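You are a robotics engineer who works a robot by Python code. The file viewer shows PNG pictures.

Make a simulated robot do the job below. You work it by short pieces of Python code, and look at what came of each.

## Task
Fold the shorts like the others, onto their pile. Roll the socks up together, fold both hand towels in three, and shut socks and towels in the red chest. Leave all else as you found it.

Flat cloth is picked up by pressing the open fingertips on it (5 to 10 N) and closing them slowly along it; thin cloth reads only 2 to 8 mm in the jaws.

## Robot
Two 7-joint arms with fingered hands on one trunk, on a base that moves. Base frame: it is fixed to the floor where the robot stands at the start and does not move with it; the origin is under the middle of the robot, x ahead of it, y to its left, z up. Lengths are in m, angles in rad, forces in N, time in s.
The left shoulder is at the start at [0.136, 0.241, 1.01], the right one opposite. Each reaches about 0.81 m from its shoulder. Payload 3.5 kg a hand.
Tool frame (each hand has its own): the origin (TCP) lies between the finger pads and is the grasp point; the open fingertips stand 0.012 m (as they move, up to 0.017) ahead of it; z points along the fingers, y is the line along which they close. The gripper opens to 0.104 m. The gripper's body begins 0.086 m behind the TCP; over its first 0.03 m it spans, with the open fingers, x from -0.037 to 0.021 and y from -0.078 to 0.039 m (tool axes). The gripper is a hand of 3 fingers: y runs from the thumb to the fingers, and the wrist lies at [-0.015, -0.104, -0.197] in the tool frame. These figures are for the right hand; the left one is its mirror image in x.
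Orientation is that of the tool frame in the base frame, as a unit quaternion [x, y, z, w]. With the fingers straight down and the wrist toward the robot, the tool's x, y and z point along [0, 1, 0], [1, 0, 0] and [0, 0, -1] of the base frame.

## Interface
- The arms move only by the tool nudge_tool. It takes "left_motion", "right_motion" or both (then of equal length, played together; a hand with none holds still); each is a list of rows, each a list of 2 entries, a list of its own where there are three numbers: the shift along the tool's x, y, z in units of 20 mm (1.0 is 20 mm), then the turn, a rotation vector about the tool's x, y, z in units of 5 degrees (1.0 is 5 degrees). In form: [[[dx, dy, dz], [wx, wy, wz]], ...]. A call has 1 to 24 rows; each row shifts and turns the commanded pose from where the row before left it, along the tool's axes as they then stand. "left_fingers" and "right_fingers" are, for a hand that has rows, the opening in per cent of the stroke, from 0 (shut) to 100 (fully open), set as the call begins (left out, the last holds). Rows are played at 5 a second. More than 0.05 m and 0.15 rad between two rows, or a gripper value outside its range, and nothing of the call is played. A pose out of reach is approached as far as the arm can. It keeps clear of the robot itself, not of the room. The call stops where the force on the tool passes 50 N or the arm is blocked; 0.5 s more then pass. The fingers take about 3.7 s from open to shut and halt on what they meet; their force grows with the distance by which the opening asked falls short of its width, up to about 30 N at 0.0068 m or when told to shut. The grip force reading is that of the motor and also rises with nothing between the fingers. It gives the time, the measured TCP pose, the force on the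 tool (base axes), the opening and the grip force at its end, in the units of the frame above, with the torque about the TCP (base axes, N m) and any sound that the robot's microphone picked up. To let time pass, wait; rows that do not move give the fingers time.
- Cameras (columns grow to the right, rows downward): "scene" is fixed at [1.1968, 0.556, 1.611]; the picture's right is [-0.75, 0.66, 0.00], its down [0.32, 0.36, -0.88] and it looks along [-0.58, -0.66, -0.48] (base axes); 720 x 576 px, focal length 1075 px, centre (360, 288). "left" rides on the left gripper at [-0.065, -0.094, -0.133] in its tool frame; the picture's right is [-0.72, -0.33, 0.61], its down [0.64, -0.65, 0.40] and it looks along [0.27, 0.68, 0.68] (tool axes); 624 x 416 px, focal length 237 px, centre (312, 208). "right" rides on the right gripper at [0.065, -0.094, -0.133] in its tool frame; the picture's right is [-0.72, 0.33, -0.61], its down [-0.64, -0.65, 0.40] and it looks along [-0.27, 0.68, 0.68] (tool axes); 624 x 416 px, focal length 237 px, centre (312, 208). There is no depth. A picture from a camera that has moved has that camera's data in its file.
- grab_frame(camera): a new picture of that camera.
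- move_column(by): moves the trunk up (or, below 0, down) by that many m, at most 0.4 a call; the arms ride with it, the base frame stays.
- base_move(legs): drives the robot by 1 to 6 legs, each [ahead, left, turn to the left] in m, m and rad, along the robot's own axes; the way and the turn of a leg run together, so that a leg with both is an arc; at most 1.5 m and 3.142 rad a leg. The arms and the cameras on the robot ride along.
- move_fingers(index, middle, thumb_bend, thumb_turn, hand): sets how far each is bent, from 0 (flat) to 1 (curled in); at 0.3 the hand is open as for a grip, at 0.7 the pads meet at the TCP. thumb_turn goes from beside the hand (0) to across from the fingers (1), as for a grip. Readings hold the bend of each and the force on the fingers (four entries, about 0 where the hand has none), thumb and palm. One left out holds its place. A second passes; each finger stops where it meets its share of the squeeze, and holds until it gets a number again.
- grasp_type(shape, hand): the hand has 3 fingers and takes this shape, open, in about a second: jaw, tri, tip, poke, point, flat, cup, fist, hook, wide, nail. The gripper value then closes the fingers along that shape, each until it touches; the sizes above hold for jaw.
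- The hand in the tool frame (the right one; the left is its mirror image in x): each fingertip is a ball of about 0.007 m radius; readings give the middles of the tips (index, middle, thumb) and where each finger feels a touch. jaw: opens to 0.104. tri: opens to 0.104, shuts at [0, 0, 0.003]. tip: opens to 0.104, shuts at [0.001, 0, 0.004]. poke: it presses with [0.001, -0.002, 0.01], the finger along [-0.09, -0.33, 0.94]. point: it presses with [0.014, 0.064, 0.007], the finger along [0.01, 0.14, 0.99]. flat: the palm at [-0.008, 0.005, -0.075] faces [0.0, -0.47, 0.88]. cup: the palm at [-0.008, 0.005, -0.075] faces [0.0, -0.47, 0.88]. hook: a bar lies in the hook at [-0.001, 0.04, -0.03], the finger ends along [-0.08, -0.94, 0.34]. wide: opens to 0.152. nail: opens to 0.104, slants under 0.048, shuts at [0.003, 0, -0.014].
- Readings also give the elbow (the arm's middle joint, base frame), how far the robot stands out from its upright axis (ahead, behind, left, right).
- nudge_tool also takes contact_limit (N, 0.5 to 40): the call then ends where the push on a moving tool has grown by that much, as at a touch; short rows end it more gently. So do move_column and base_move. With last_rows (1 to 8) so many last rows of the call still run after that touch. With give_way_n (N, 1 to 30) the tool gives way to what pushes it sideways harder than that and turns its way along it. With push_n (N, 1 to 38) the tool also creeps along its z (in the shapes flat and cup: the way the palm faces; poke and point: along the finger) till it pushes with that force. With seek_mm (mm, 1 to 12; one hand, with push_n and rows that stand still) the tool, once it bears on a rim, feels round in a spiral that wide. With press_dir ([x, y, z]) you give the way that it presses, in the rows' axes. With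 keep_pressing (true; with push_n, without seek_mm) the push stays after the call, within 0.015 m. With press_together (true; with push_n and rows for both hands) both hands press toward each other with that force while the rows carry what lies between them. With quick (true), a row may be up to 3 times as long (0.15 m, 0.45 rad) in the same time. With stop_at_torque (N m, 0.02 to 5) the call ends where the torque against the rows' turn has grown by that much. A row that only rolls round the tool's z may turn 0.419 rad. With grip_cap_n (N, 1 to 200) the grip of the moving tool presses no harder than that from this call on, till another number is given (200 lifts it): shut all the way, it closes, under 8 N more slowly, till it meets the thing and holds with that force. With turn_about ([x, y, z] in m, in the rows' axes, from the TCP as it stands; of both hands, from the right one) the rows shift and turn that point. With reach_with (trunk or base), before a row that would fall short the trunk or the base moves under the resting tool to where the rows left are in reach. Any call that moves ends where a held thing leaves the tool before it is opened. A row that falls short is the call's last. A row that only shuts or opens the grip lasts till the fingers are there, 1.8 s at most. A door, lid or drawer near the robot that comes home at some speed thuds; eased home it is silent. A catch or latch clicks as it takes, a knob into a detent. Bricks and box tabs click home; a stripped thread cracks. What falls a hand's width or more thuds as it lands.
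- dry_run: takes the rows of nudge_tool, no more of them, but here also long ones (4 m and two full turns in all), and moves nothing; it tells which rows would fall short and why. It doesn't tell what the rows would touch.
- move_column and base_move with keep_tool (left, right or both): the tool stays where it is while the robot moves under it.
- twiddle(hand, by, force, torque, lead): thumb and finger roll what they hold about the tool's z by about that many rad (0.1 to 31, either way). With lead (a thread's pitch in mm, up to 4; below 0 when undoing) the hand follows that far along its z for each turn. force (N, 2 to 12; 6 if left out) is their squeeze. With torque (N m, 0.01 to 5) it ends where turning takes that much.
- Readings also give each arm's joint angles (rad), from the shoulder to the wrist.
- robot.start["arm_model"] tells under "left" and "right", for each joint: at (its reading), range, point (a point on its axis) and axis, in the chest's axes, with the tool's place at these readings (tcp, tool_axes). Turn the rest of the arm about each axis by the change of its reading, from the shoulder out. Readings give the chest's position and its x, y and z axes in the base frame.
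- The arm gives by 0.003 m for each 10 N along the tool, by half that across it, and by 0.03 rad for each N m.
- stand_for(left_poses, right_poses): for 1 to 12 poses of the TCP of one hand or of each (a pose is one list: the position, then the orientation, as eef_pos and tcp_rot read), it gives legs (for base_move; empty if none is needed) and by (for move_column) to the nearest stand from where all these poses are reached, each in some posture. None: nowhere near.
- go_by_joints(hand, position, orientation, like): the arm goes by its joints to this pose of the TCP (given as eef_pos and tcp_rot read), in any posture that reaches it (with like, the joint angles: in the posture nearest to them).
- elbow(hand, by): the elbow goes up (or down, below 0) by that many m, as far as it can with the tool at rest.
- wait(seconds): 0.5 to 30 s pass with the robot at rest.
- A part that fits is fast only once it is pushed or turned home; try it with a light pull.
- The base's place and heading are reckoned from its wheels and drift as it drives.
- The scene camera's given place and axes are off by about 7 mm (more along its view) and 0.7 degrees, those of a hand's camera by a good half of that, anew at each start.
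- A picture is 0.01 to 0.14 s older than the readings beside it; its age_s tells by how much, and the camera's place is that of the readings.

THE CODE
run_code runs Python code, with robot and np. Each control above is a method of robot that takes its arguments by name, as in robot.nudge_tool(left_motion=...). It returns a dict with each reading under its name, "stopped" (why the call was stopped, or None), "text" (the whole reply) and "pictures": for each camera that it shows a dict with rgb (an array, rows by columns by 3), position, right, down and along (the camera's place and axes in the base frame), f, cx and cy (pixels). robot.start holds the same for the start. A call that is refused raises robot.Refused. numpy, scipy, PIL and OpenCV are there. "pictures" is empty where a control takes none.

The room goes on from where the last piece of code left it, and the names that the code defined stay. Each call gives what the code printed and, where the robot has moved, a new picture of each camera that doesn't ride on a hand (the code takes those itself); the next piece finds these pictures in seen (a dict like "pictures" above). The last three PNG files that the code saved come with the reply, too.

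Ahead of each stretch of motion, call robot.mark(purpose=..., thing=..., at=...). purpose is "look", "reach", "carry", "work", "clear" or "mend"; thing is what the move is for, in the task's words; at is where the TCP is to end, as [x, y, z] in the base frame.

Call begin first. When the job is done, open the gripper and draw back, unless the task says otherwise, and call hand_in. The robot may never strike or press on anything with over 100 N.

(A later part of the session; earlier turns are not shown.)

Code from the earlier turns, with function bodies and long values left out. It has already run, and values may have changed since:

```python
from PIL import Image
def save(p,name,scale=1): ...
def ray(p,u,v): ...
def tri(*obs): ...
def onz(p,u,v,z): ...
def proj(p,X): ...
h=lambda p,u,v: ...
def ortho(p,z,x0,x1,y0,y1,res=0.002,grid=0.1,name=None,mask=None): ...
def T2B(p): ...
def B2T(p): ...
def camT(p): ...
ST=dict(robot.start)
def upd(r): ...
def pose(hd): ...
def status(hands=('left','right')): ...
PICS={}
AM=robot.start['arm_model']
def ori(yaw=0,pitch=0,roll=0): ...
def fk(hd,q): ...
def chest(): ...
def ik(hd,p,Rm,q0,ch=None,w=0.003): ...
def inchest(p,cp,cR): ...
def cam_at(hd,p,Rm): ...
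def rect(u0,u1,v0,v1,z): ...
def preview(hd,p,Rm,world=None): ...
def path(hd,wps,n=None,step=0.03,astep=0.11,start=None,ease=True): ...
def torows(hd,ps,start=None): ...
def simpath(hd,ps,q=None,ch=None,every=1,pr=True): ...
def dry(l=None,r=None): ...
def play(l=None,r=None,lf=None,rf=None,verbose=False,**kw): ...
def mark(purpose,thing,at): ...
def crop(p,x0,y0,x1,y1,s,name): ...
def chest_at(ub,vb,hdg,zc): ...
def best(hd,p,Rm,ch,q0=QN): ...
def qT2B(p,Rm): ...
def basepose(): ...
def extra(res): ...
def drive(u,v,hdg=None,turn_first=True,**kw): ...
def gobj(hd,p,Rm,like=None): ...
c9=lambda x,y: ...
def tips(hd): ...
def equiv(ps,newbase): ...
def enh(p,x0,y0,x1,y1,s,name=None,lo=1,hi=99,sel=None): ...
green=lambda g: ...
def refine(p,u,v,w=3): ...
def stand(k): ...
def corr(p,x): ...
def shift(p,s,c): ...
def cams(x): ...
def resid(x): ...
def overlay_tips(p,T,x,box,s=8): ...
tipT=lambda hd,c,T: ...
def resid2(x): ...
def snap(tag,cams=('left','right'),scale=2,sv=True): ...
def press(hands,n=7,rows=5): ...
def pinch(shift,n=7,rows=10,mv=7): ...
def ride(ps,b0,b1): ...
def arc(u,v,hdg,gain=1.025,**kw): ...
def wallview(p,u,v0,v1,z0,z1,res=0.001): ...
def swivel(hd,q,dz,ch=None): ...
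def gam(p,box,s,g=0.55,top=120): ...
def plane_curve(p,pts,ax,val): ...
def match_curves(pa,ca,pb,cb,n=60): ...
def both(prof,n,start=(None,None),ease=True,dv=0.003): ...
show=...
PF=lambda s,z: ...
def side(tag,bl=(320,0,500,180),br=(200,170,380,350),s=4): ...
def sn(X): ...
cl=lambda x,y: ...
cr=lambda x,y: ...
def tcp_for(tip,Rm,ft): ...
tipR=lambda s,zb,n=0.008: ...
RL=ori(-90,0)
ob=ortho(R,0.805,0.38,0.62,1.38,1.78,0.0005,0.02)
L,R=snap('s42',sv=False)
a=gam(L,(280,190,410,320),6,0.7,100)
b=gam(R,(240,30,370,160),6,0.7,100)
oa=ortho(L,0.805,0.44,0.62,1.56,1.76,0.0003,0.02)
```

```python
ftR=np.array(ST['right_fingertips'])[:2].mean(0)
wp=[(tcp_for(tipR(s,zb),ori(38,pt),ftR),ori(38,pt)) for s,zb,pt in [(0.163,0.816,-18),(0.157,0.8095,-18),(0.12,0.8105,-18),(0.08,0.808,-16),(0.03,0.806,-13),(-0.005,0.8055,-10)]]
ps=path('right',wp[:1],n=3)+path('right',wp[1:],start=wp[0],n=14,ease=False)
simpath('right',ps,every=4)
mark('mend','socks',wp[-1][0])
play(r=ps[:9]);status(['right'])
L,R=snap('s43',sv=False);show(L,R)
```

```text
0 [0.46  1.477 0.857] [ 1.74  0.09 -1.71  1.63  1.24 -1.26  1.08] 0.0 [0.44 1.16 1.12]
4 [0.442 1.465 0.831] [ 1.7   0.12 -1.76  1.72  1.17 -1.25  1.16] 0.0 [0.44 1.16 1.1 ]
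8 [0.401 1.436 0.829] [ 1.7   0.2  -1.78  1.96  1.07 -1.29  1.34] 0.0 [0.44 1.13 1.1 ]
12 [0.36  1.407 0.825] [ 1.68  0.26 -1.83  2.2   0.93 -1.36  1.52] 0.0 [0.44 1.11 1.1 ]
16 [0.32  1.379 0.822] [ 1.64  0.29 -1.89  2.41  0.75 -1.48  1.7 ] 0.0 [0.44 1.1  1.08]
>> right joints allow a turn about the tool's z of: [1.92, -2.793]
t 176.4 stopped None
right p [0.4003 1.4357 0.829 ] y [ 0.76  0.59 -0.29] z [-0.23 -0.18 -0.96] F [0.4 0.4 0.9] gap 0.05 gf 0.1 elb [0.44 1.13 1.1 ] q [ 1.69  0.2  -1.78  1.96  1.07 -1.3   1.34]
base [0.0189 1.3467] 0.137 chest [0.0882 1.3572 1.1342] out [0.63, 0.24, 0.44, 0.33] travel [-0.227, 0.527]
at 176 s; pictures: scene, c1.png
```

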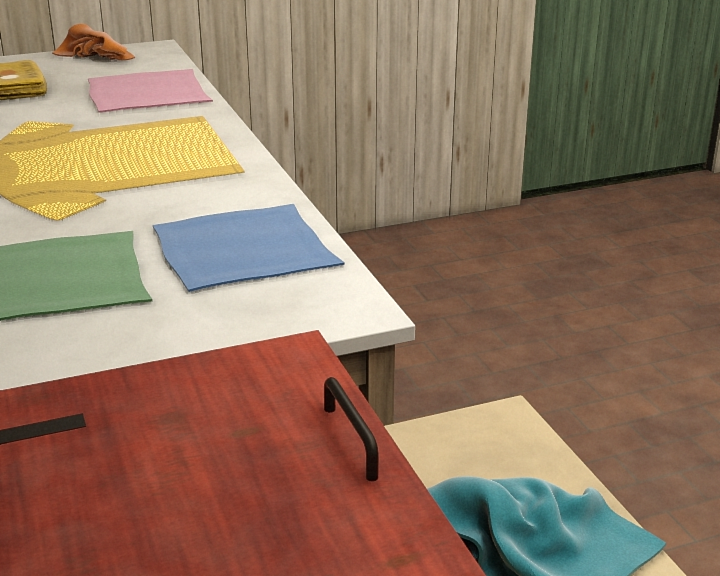

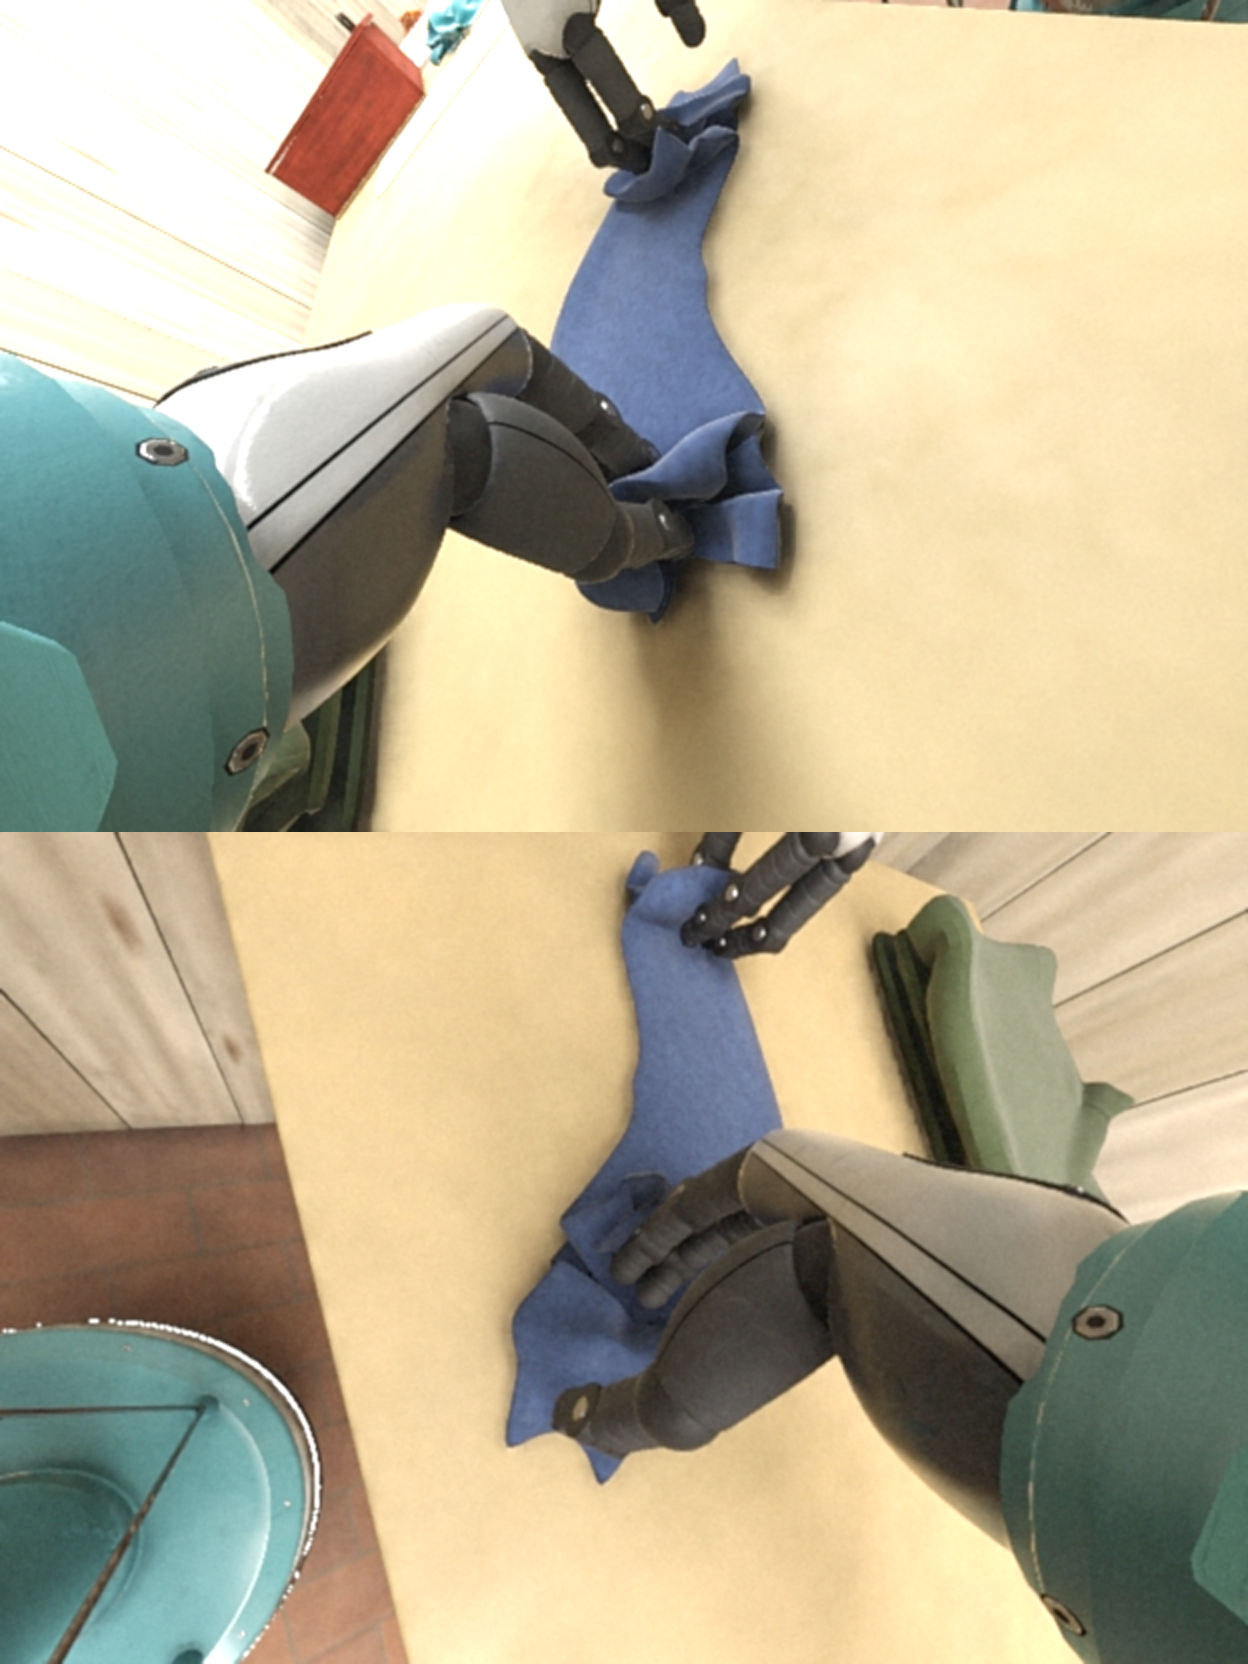

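```python
wp=[(tcp_for(tipR(s,zb),ori(38,pt),ftR),ori(38,pt)) for s,zb,pt in [(0.07,0.806,-16),(0.03,0.8045,-13),(-0.002,0.8045,-10)]]
ps=path('right',wp,n=8,ease=False)
play(r=ps);status(['right'])
L,R=snap('s44',sv=False);show(L,R)
```

```text
>> right hand out of reach, approached as far as the arm can: row 7 (row 7: the arm would meet the robot's body; short by 0.009 m and 0.017 rad) | right joints allow a turn about the tool's z of: [1.571, -4.189]
t 179.0 stopped None
right p [0.3395 1.3931 0.8224] y [ 0.77  0.61 -0.21] z [-0.17 -0.12 -0.98] F [0.5 0.4 0.8] gap 0.05 gf 0.2 elb [0.44 1.11 1.09] q [ 1.66  0.28 -1.86  2.31  0.83 -1.4   1.62]
base [0.0189 1.3467] 0.137 chest [0.0884 1.3572 1.1339] out [0.63, 0.24, 0.44, 0.37] travel [-0.227, 0.527]
at 179 s; pictures: scene, c1.png
```

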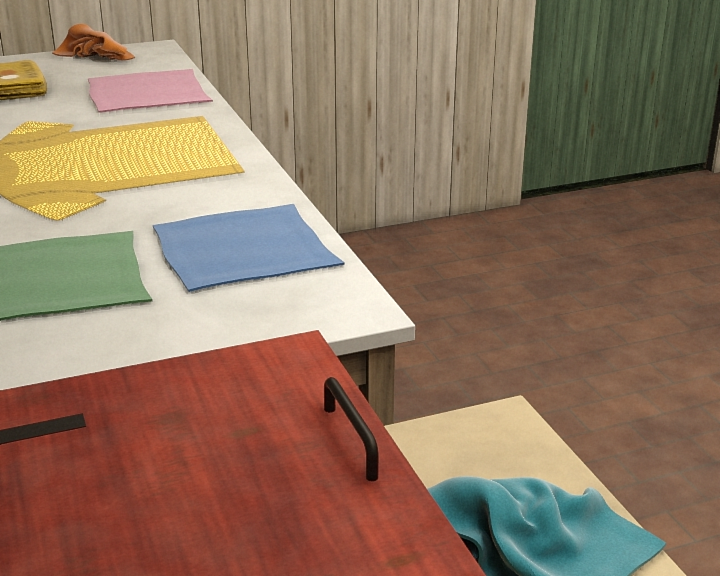

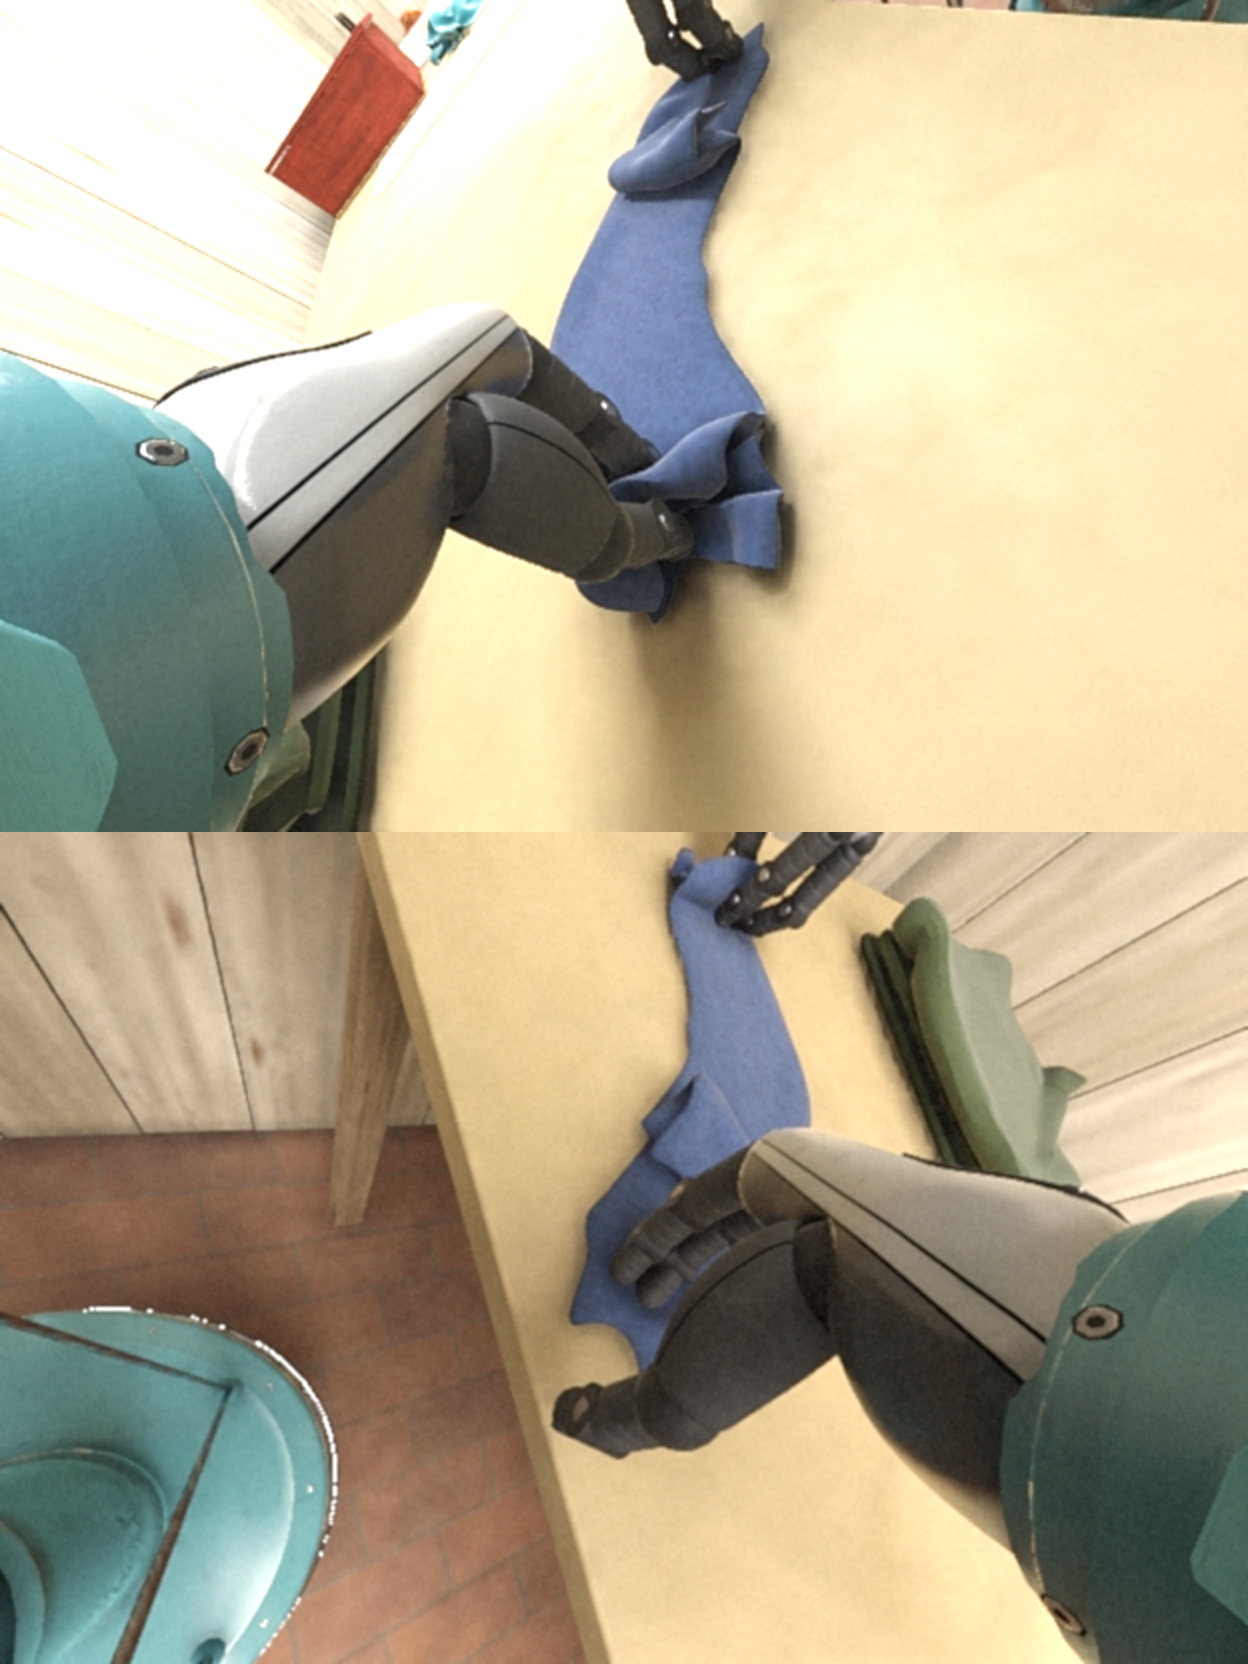

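```python
a=gam(L,(290,0,400,110),7,0.7,110);b=gam(R,(290,100,400,210),7,0.7,110)
Image.fromarray(np.hstack([a,b])).save('c1.png')
print(sn(tips('right')[0]))
print('loop near',sn(tri(h(L,740,141),h(R,641,1124-832))[0]),tri(h(L,740,141),h(R,641,1124-832))[1])
print('fold near',sn(tri(h(L,698,160),h(R,697,1076-832))[0]),tri(h(L,698,160),h(R,697,1076-832))[1])
print('tip',sn(tri(h(L,724,104),h(R,650,1151-832))[0]),tri(h(L,724,104),h(R,650,1151-832))[1])
print('far end',sn(onz(L,610/2,182/2,0.812)))
```

```text
[0.0179 0.0166 0.8116]
loop near [0.0928 0.0499 0.8031] [0.0002, 0.0002]
fold near [0.1238 0.0475 0.8232] [0.0017, 0.0017]
tip [0.0745 0.0389 0.8138] [0.0006, 0.0006]
far end [ 0.1061 -0.0393  0.812 ]
at 179 s; pictures: c1.png
```

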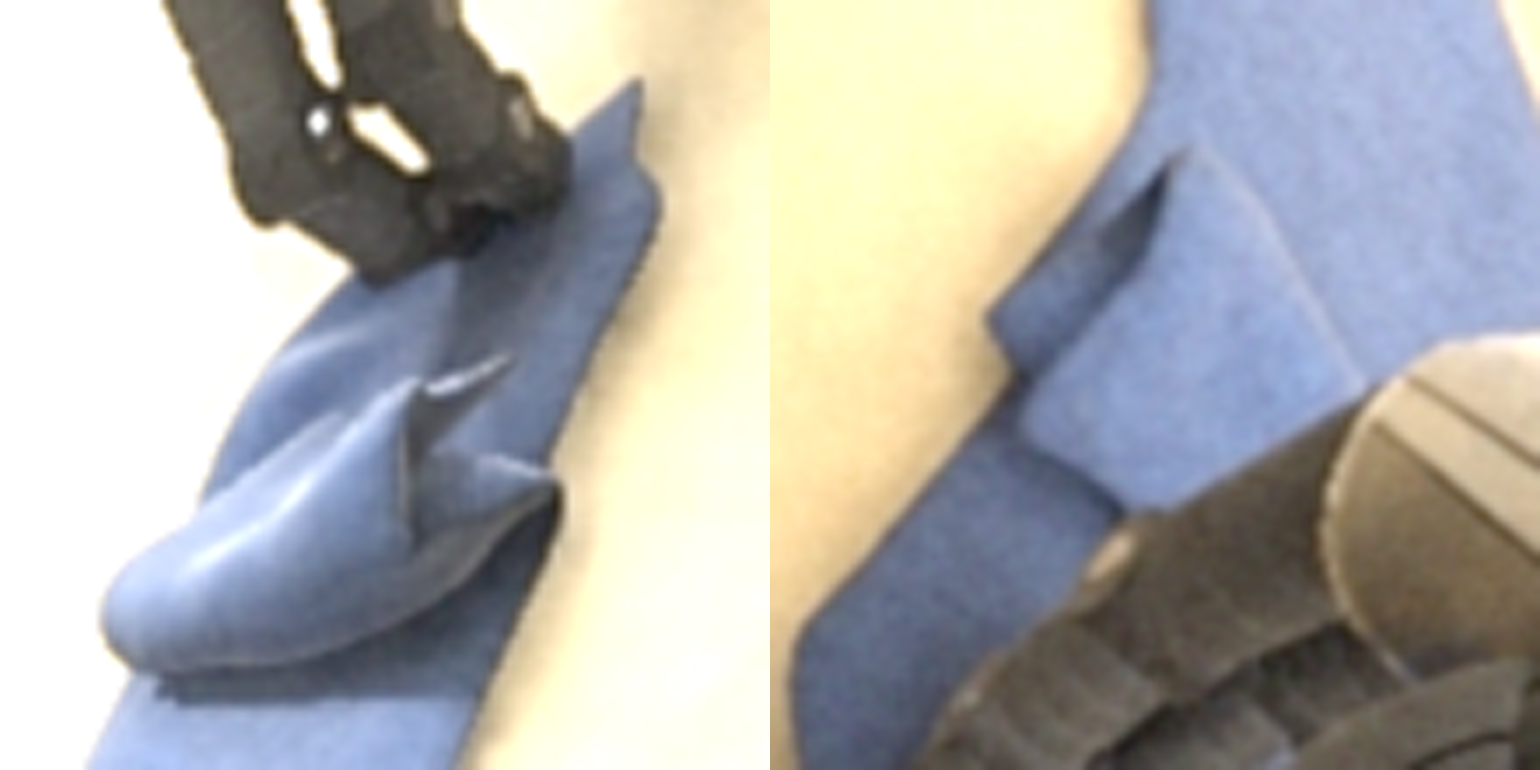

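```python
Rr=ori(38,-14)
wp=[(tcp_for(tipR(s,zb),Rr,ftR),Rr) for s,zb in [(0.035,0.832),(0.085,0.838),(0.098,0.825),(0.097,0.807)]]
mark('mend','socks',tcp_for(tipR(0.022,0.803),Rr,ftR))
play(r=path('right',wp,n=8));status(['right'])
w2=[(tcp_for(tipR(s,zb),Rr,ftR),Rr) for s,zb in [(0.097,0.807),(0.097,0.807),(0.097,0.807),(0.097,0.807),(0.09,0.8065),(0.08,0.805),(0.07,0.8045),(0.058,0.8045),(0.046,0.8045),(0.034,0.8045),(0.022,0.8045)]]
play(r=w2,push_n=2.5);status(['right']);print(sn(tips('right')[0]))
L,R=snap('s45',sv=False);show(L,R)
```

```text
>> right joints allow a turn about the tool's z of: [1.92, -2.967]
t 181.1 stopped None
right p [0.4042 1.4387 0.827 ] y [ 0.76  0.6  -0.24] z [-0.19 -0.14 -0.97] F [ 0.2 -0.   2.4] gap 0.05 gf 0.0 elb [0.44 1.13 1.1 ] q [ 1.68  0.21 -1.79  1.99  1.   -1.29  1.37]
base [0.0189 1.3467] 0.137 chest [0.0885 1.3573 1.1332] out [0.63, 0.24, 0.44, 0.34] travel [-0.227, 0.527]
>> right joints allow a turn about the tool's z of: [1.92, -4.189]
t 183.7 stopped None
right p [0.344  1.3948 0.8286] y [ 0.76  0.6  -0.24] z [-0.19 -0.15 -0.97] F [0.1 0.5 0.7] gap 0.0507 gf 0.2 elb [0.44 1.11 1.09] q [ 1.66  0.28 -1.82  2.27  0.91 -1.42  1.56]
base [0.0189 1.3467] 0.137 chest [0.0886 1.3574 1.1332] out [0.63, 0.24, 0.44, 0.37] travel [-0.227, 0.527]
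[0.0221 0.0153 0.8166]
at 184 s; pictures: scene, c1.png
```

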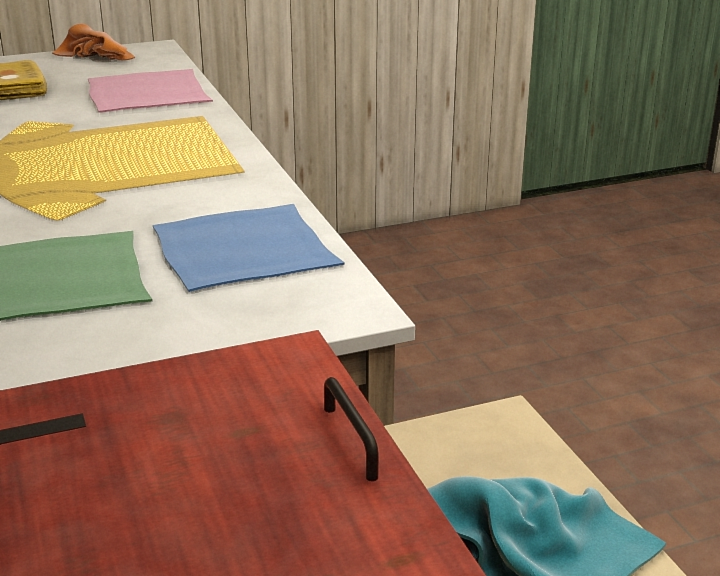

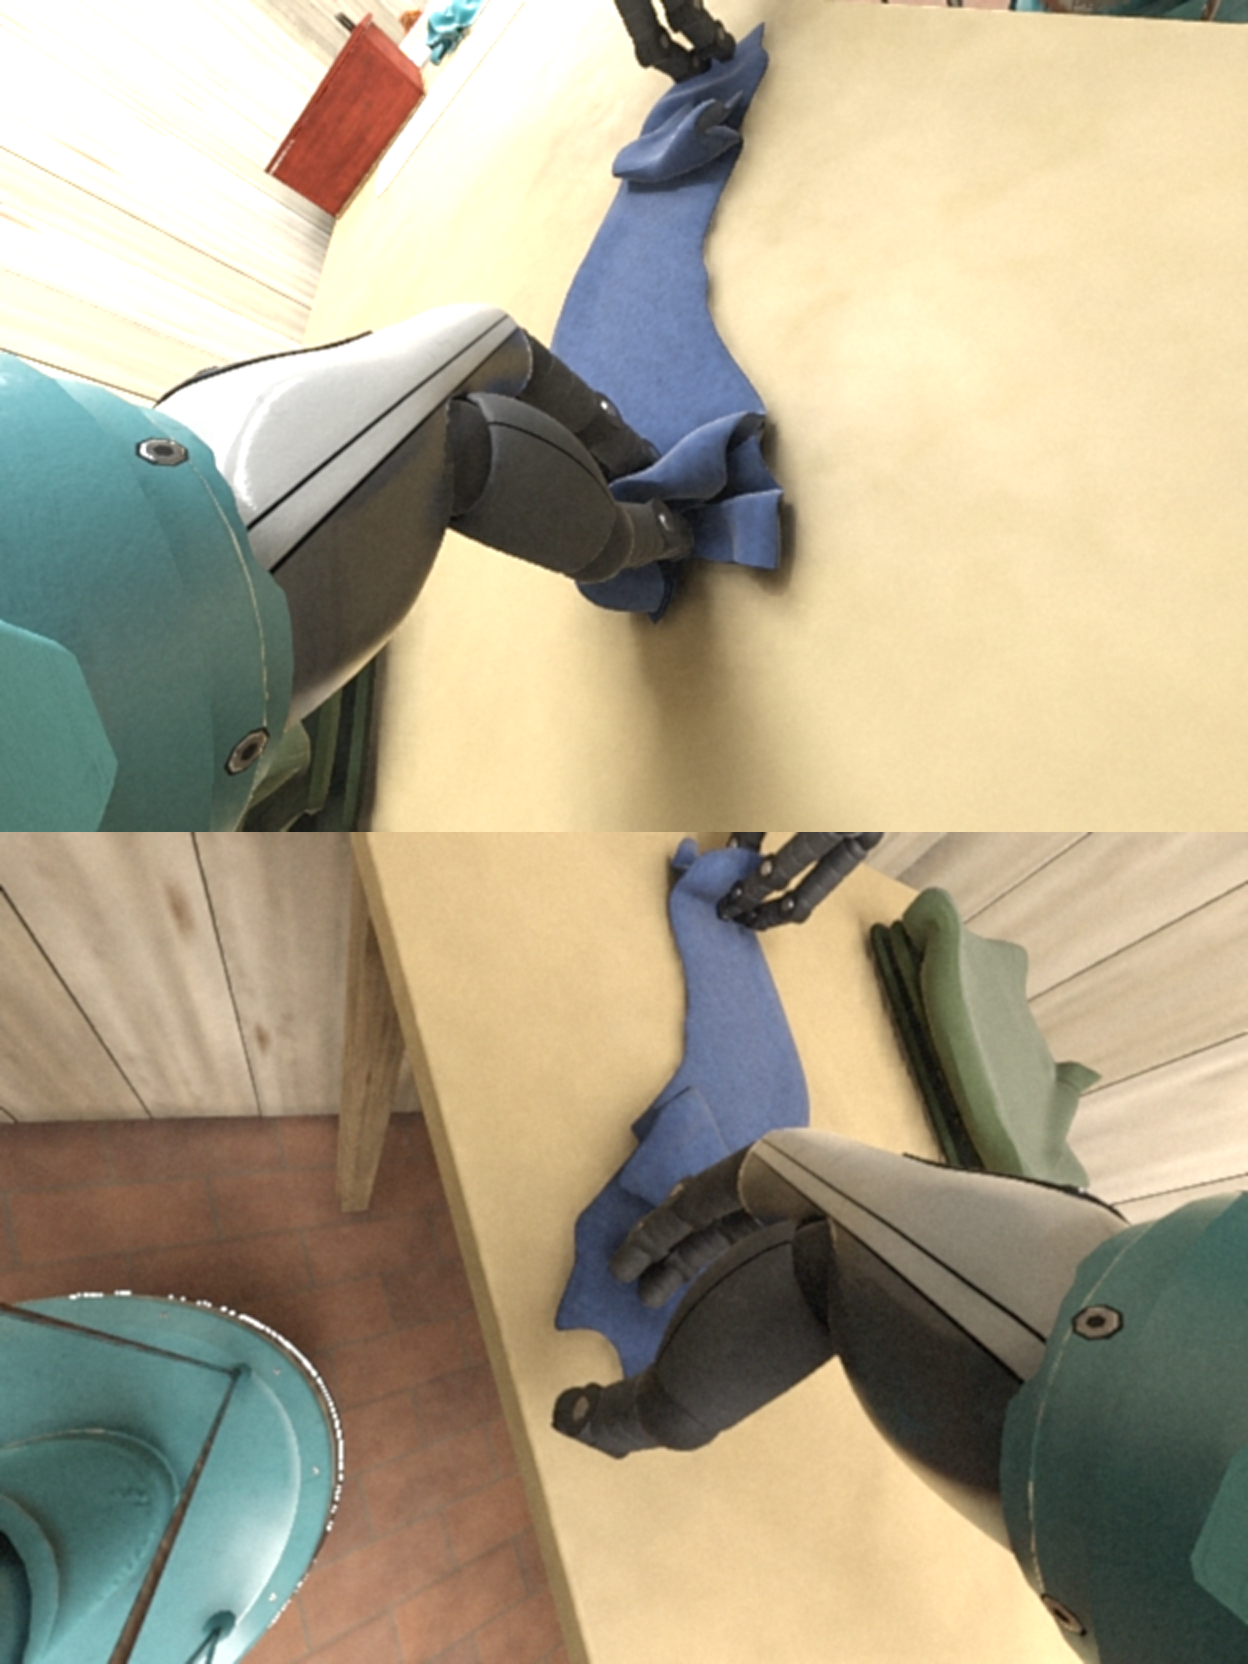

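```python
a=gam(L,(295,0,395,100),7,0.7,110);b=gam(R,(270,110,400,270),5,0.7,110)
Image.fromarray(np.hstack([np.vstack([a,np.zeros((100,700,3),np.uint8)]),b])).save('c1.png')
oa=ortho(R,0.808,0.31,0.53,1.34,1.56,0.0003,0.02);ob=ortho(PICS['s44_r'],0.808,0.31,0.53,1.34,1.56,0.0003,0.02)
Image.fromarray((np.clip(np.hstack([oa,ob])/120,0,1)**0.8*255).astype(np.uint8)).save('c2.png')
```

```text
at 184 s; pictures: c1.png, c2.png
```

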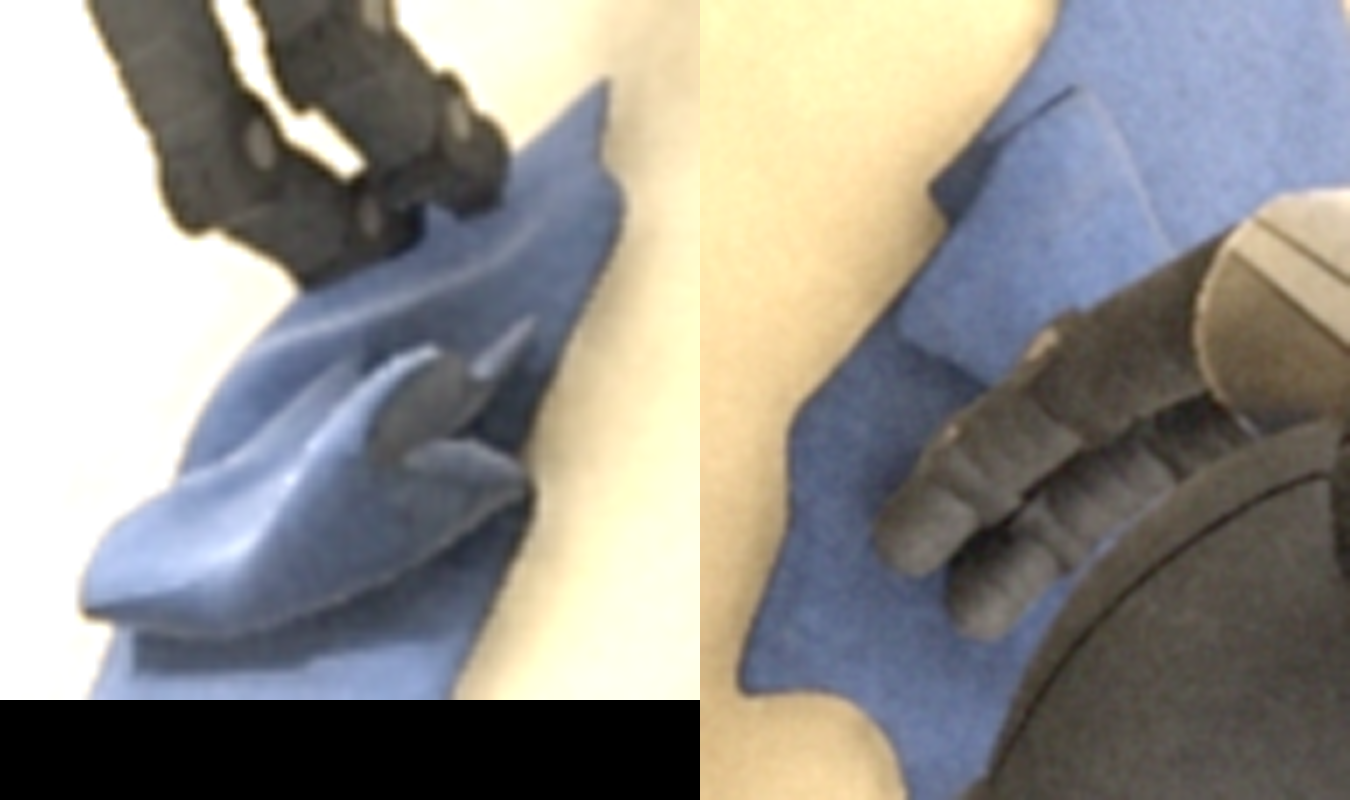

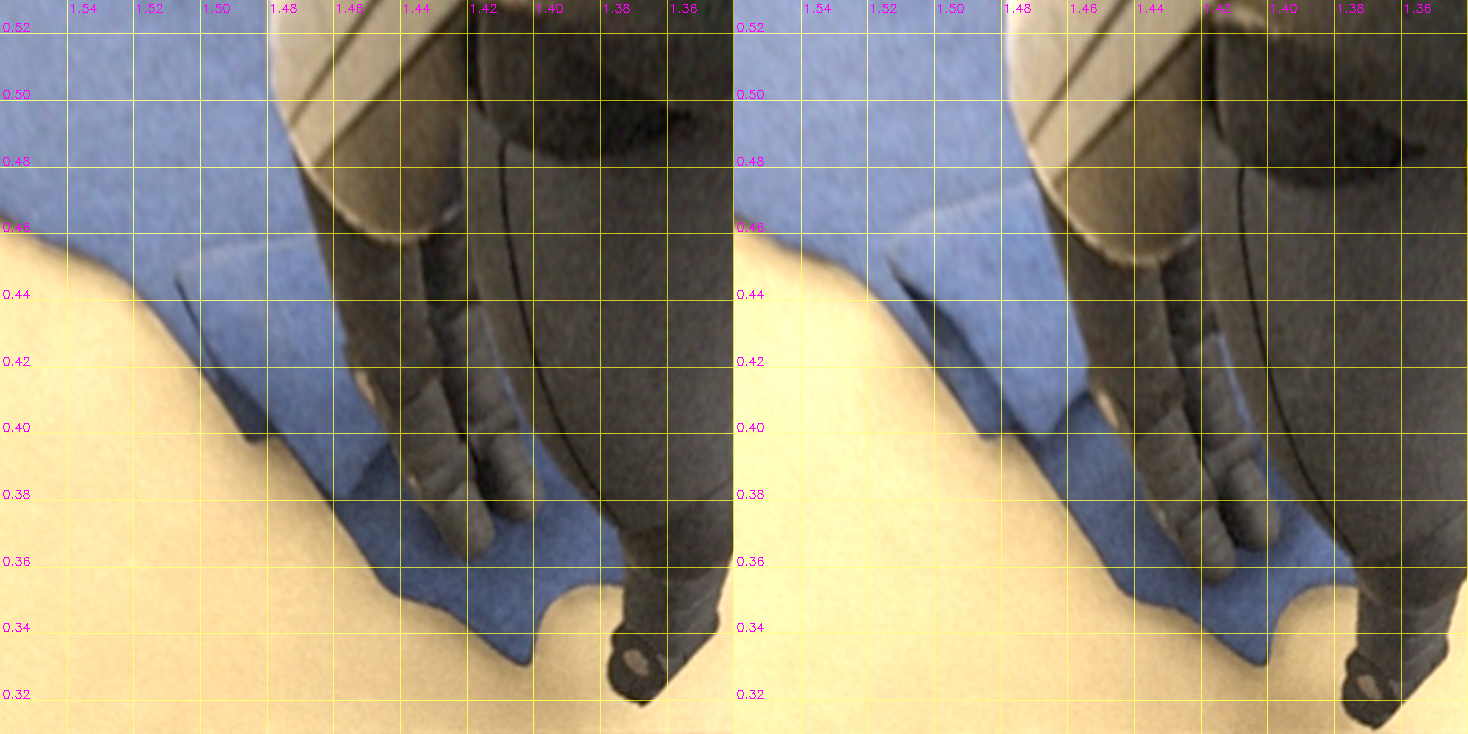

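```python
Rr=ori(38,-22)
wp=[(tcp_for(tipR(s,zb,0.021),Rr,ftR),Rr) for s,zb in [(0.04,0.828),(0.074,0.832),(0.080,0.82),(0.079,0.8035)]]
w2=[(tcp_for(tipR(s,zb,0.021),Rr,ftR),Rr) for s,zb in [(0.078,0.802),(0.07,0.802),(0.059,0.802),(0.047,0.802),(0.035,0.802),(0.023,0.802),(0.011,0.802)]]
ps=path('right',wp,n=7)+w2
dry(r=ps)
mark('mend','socks',w2[-1][0])
play(r=ps);status(['right']);print(sn(tips('right')[0]))
L,R=snap('s46',sv=False);show(L,R)
```

```text
every row is in reach
right fingertips at the last pose, as now bent (base frame): [[0.803, 1.225, 0.81], [0.809, 1.209, 0.81], [0.749, 1.2, 0.835]]
>> right joints allow a turn about the tool's z of: [1.92, -4.014]
t 187.0 stopped None
right p [0.3271 1.4011 0.8262] y [ 0.73  0.57 -0.37] z [-0.3  -0.23 -0.93] F [1.  0.8 1.3] gap 0.05 gf 0.0 elb [0.44 1.13 1.09] q [ 1.64  0.22 -1.77  2.18  1.08 -1.43  1.51]
base [0.0189 1.3467] 0.137 chest [0.0883 1.3574 1.1338] out [0.63, 0.24, 0.44, 0.34] travel [-0.227, 0.527]
[0.0095 0.0297 0.8119]
at 187 s; pictures: scene, c1.png
```

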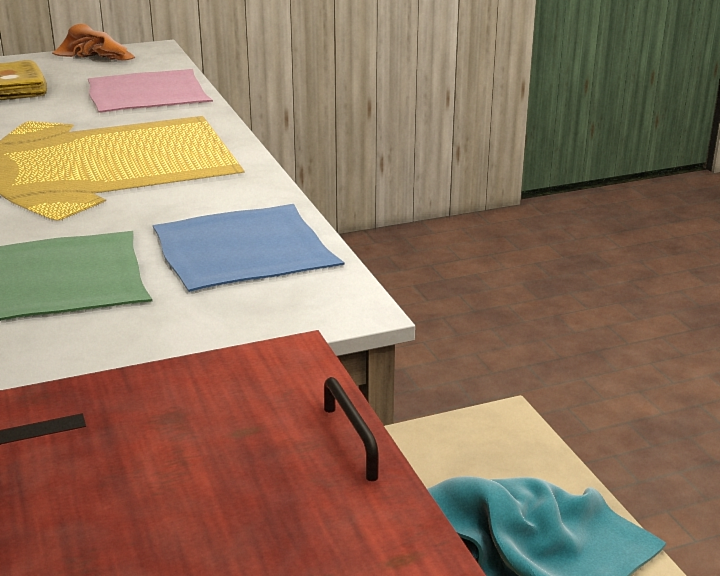

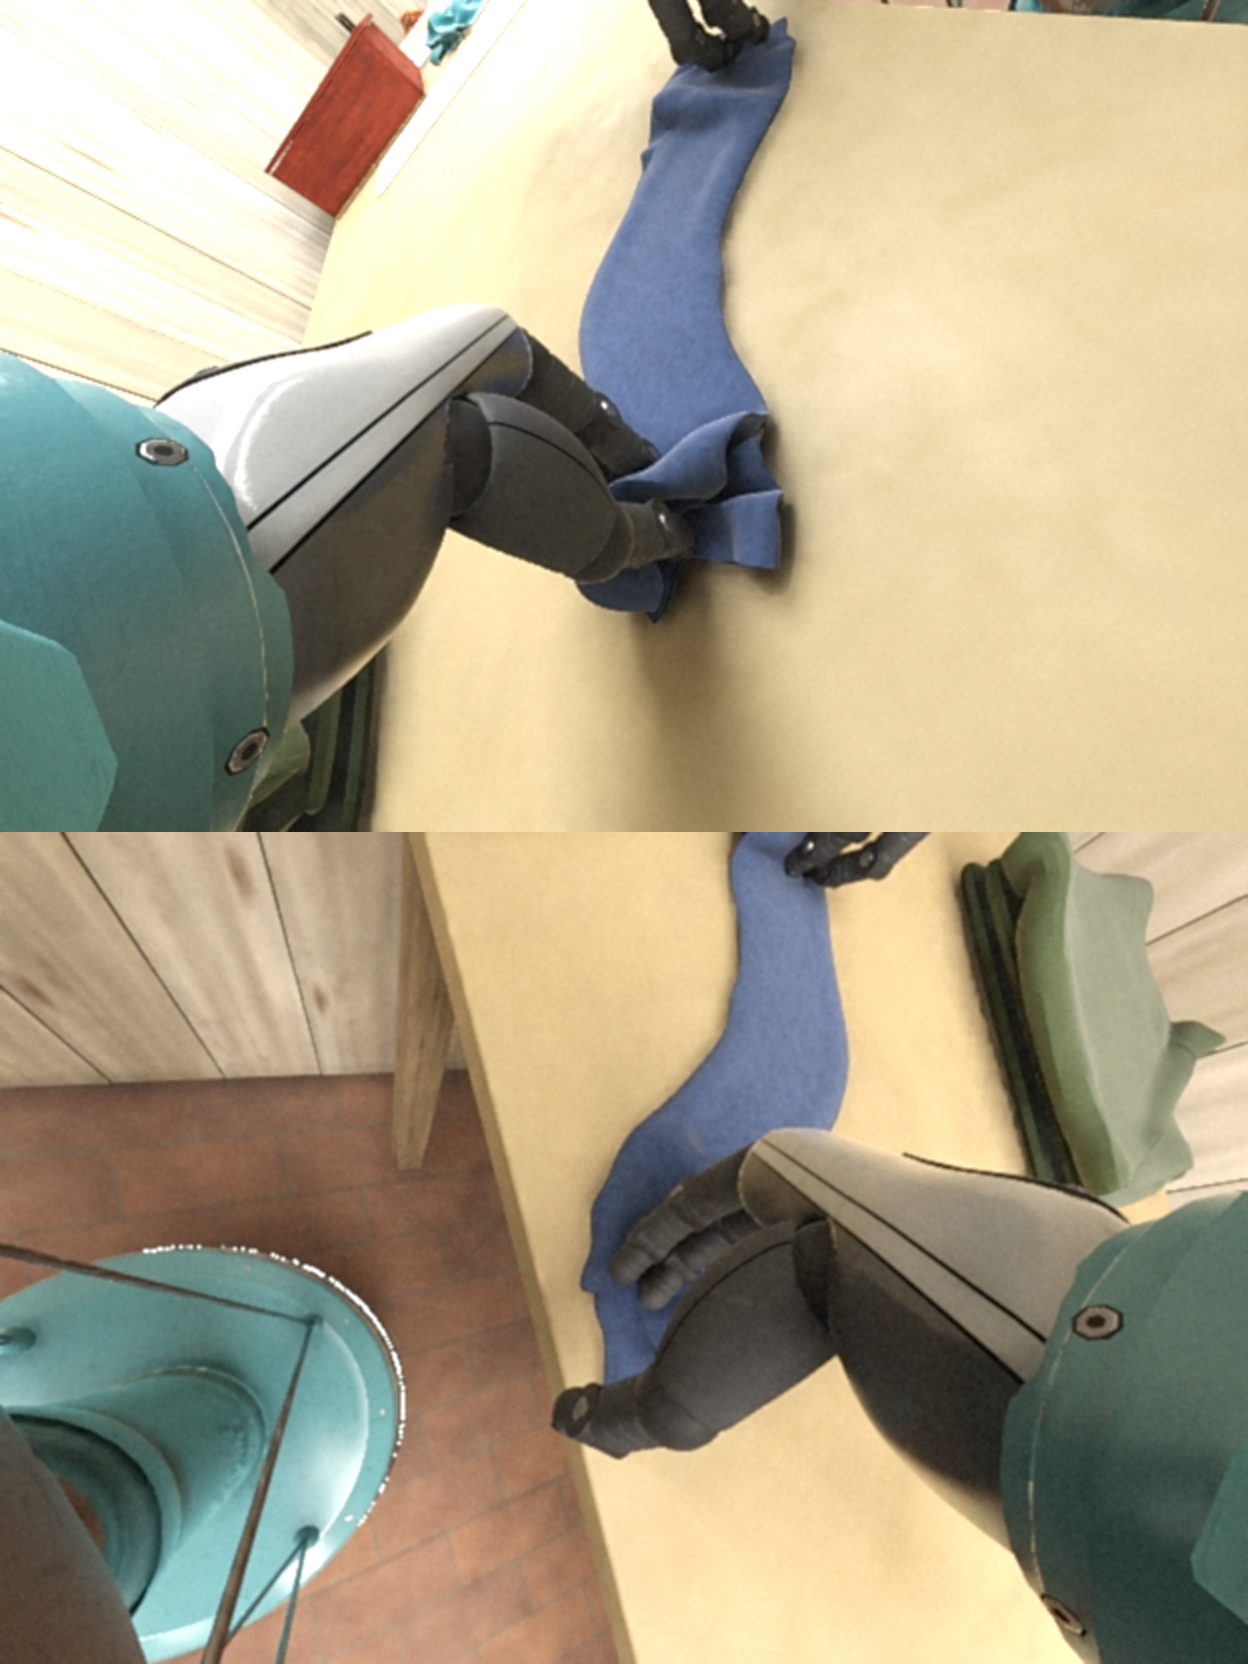

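```python
status()
qL0=np.array(ST['left_joint angles']);rg=np.array(AM['left']['range'])
def stroke_test(hd,q0,ch,items):
    q=q0;worst=0;ez=9;mm=9
    for P,yaw,pts in items:
        for pt in pts:
            q,e,el=ik(hd,np.array(P),ori(yaw,pt),q,ch);worst=max(worst,e);ez=min(ez,el[2]);mm=min(mm,np.minimum(q-rg[:,0],rg[:,1]-q)[[0,1,2,4,5,6]].min(),rg[3,1]-q[3],q[3]-0.3)
    return round(worst,4),round(ez,2),round(mm,2)
pts=[0,15,30,50,30,10,-10,-30,-45,-20,0]
for ub,vb,hdg in [(0.02,1.0,0),(0.02,0.9,0),(0.05,0.9,-15),(0.05,1.0,-15),(0.05,1.1,-20),(0.05,1.0,-30),(0.05,1.1,-35),(0.08,1.15,-30),(0.08,1.2,-40)]:
    for zc in (1.133,1.2):
        ch=chest_at(ub,vb,hdg,zc)
        print((ub,vb,hdg,zc),stroke_test('left',qL0,ch,[((0.53,1.02,0.825),-90,pts),((0.53,1.10,0.825),-80,pts)]),stroke_test('left',qL0,ch,[((0.50,1.15,0.825),-50,pts),((0.42,1.2,0.825),-35,pts)]))
```

```text
t 187.0 stopped None
left p [0.5342 1.641  0.8146] y [ 0. -1.  0.] z [ 0. -0. -1.] F [ 0.6 -0.1  7.8] gap 0.0 gf 30.0 elb [0.27 1.75 0.96] q [ 1.02  0.48 -0.48  1.2   1.34 -1.72 -1.34]
right p [0.3271 1.4011 0.8262] y [ 0.73  0.57 -0.37] z [-0.3  -0.23 -0.93] F [1.  0.8 1.3] gap 0.05 gf 0.0 elb [0.44 1.13 1.09] q [ 1.64  0.22 -1.77  2.18  1.08 -1.43  1.51]
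base [0.0189 1.3467] 0.137 chest [0.0883 1.3574 1.1338] out [0.63, 0.24, 0.44, 0.34] travel [-0.227, 0.527]
(0.02, 1.0, 0, 1.133) (np.float64(0.0001), np.float64(0.85), np.float64(0.03)) (np.float64(0.0001), np.float64(0.83), np.float64(0.03))
(0.02, 1.0, 0, 1.2) (np.float64(0.0001), np.float64(0.94), np.float64(0.15)) (np.float64(0.0002), np.float64(0.9), np.float64(0.03))
(0.02, 0.9, 0, 1.133) (np.float64(0.0001), np.float64(0.88), np.float64(0.03)) (np.float64(0.0001), np.float64(0.83), np.float64(0.03))
(0.02, 0.9, 0, 1.2) (np.float64(0.0001), np.float64(0.95), np.float64(0.13)) (np.float64(0.0001), np.float64(0.9), np.float64(0.03))
(0.05, 0.9, -15, 1.133) (np.float64(0.0001), np.float64(0.85), np.float64(0.03)) (np.float64(0.0017), np.float64(0.83), np.float64(0.03))
(0.05, 0.9, -15, 1.2) (np.float64(0.0001), np.float64(0.93), np.float64(0.03)) (np.float64(0.0001), np.float64(0.9), np.float64(0.03))
(0.05, 1.0, -15, 1.133) (np.float64(0.0001), np.float64(0.84), np.float64(0.03)) (np.float64(0.0446), np.float64(0.83), np.float64(0.03))
(0.05, 1.0, -15, 1.2) (np.float64(0.0001), np.float64(0.91), np.float64(0.03)) (np.float64(0.0402), np.float64(0.89), np.float64(0.03))
(0.05, 1.1, -20, 1.133) (np.float64(0.0001), np.float64(0.83), np.float64(0.03)) (np.float64(0.0694), np.float64(0.83), np.float64(0.03))
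(0.05, 1.1, -20, 1.2) (np.float64(0.0001), np.float64(0.9), np.float64(0.03)) (np.float64(0.0119), np.float64(0.9), np.float64(0.03))
(0.05, 1.0, -30, 1.133) (np.float64(0.0398), np.float64(0.83), np.float64(0.03)) (np.float64(0.0464), np.float64(0.83), np.float64(0.03))
(0.05, 1.0, -30, 1.2) (np.float64(0.0001), np.float64(0.91), np.float64(0.03)) (np.float64(0.0116), np.float64(0.89), np.float64(0.03))
(0.05, 1.1, -35, 1.133) (np.float64(0.0001), np.float64(0.83), np.float64(0.03)) (np.float64(0.0815), np.float64(0.83), np.float64(0.03))
(0.05, 1.1, -35, 1.2) (np.float64(0.0001), np.float64(0.9), np.float64(0.03)) (np.float64(0.0362), np.float64(0.9), np.float64(0.03))
(0.08, 1.15, -30, 1.133) (np.float64(0.0001), np.float64(0.83), np.float64(0.03)) (np.float64(0.1005), np.float64(0.83), np.float64(0.03))
(0.08, 1.15, -30, 1.2) (np.float64(0.0001), np.float64(0.9), np.float64(0.03)) (np.float64(0.0481), np.float64(0.9), np.float64(0.03))
(0.08, 1.2, -40, 1.133) (np.float64(0.0001), np.float64(0.83), np.float64(0.03)) (np.float64(0.156), np.float64(0.83), np.float64(0.03))
(0.08, 1.2, -40, 1.2) (np.float64(0.0001), np.float64(0.9), np.float64(0.03)) (np.float64(0.0468), np.float64(0.9), np.float64(0.03))
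at 187 s; pictures: none, as the robot has not moved
```

```python
for ub,vb,hdg in [(0.02,1.0,0),(0.06,1.0,0),(0.02,1.0,8),(0.06,0.95,5),(0.08,0.95,0)]:
    for zc in (1.22,1.26):
        ch=chest_at(ub,vb,hdg,zc)
        print((ub,vb,hdg,zc),[tuple(float(x) for x in stroke_test('left',qL0,ch,it)) for it in ([((0.52,1.04,0.825),-100,pts)],[((0.53,1.14,0.825),-85,pts)],[((0.50,1.2,0.825),-55,pts)],[((0.44,1.26,0.825),-45,pts)])])
```

```text
(0.02, 1.0, 0, 1.22) [(0.0123, 1.0, -0.1), (0.0002, 0.98, 0.22), (0.0001, 0.92, 0.1), (0.0001, 0.92, 0.03)]
(0.02, 1.0, 0, 1.26) [(0.0365, 1.06, -0.1), (0.0198, 1.04, -0.1), (0.0001, 0.97, 0.27), (0.0001, 0.96, 0.1)]
(0.06, 1.0, 0, 1.22) [(0.0002, 0.97, 0.21), (0.0001, 0.96, 0.15), (0.0001, 0.92, 0.03), (0.0001, 0.92, 0.03)]
(0.06, 1.0, 0, 1.26) [(0.0157, 1.03, -0.1), (0.0008, 1.01, 0.02), (0.0001, 0.96, 0.15), (0.0001, 0.96, 0.03)]
(0.02, 1.0, 8, 1.22) [(0.031, 1.04, -0.1), (0.0123, 1.01, -0.1), (0.0001, 0.93, 0.21), (0.0001, 0.92, 0.03)]
(0.02, 1.0, 8, 1.26) [(0.0547, 1.08, -0.1), (0.0366, 1.07, -0.24), (0.0001, 0.98, 0.29), (0.0001, 0.96, 0.18)]
(0.06, 0.95, 5, 1.22) [(0.0039, 0.99, -0.08), (0.0002, 0.98, 0.19), (0.0001, 0.93, 0.06), (0.0001, 0.92, 0.03)]
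(0.06, 0.95, 5, 1.26) [(0.0284, 1.04, -0.1), (0.0178, 1.03, -0.1), (0.0001, 0.98, 0.22), (0.0001, 0.96, 0.09)]
(0.08, 0.95, 0, 1.22) [(0.0001, 0.97, 0.13), (0.0001, 0.96, 0.11), (0.0001, 0.92, 0.03), (0.0001, 0.92, 0.03)]
(0.08, 0.95, 0, 1.26) [(0.0076, 1.01, -0.09), (0.0005, 1.01, 0.08), (0.0001, 0.97, 0.12), (0.0001, 0.96, 0.03)]
at 187 s; pictures: none, as the robot has not moved
```

```python
B1=(0.055,1.0,0);ch1=chest_at(*B1,1.22);qR0=np.array(ST['right_joint angles'])
W={'sock':([[0.48,1.04,0.8],[0.56,1.03,0.8],[0.585,1.2,0.8],[0.42,1.36,0.8],[0.36,1.31,0.8],[0.49,1.17,0.8]],(80,120,255)),'roll':([[0.48,1.04,0.8],[0.48,1.04,0.83],[0.48,1.07,0.83],[0.48,1.07,0.8]],(255,255,0)),'table':([[0.31,-0.11,0.8],[1.025,-0.11,0.8],[1.025,1.76,0.8],[0.31,1.76,0.8]],(200,160,80))}
ims=[]
for P,yaw,pt,ro in [((0.40,0.86,0.87),40,0,0),((0.39,0.88,0.86),25,-15,0),((0.38,0.9,0.86),40,-10,15),((0.40,0.88,0.87),50,10,10)]:
    Rm=ori(yaw,pt,ro);q,e,el=ik('right',np.array(P),Rm,qR0,ch1);print(P,yaw,pt,ro,q.round(2),round(e,4),el.round(2),cam_at('right',P,Rm)['position'].round(2))
    ims.append(preview('right',np.array(P),Rm,W))
Image.fromarray(np.vstack([np.hstack(ims[:2]),np.hstack(ims[2:])])).save('c1.png')
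```

```text
(0.4, 0.86, 0.87) 40 0 0 [ 1.49  0.98 -2.04  2.41  0.39 -0.89  1.15] 0.0001 [0.3  0.52 1.17] [0.29 0.85 1.  ]
(0.39, 0.88, 0.86) 25 -15 0 [ 1.53  0.72 -1.99  2.31  0.73 -1.18  1.38] 0.0001 [0.36 0.58 1.17] [0.31 0.92 1.01]
(0.38, 0.9, 0.86) 40 -10 15 [ 1.49  0.86 -1.97  2.26  0.82 -0.77  1.07] 0.0001 [0.33 0.55 1.16] [0.31 0.88 1.02]
(0.4, 0.88, 0.87) 50 10 10 [ 1.42  1.08 -2.01  2.29  0.44 -0.41  0.94] 0.0001 [0.27 0.51 1.16] [0.29 0.82 0.99]
at 187 s; pictures: c1.png
```

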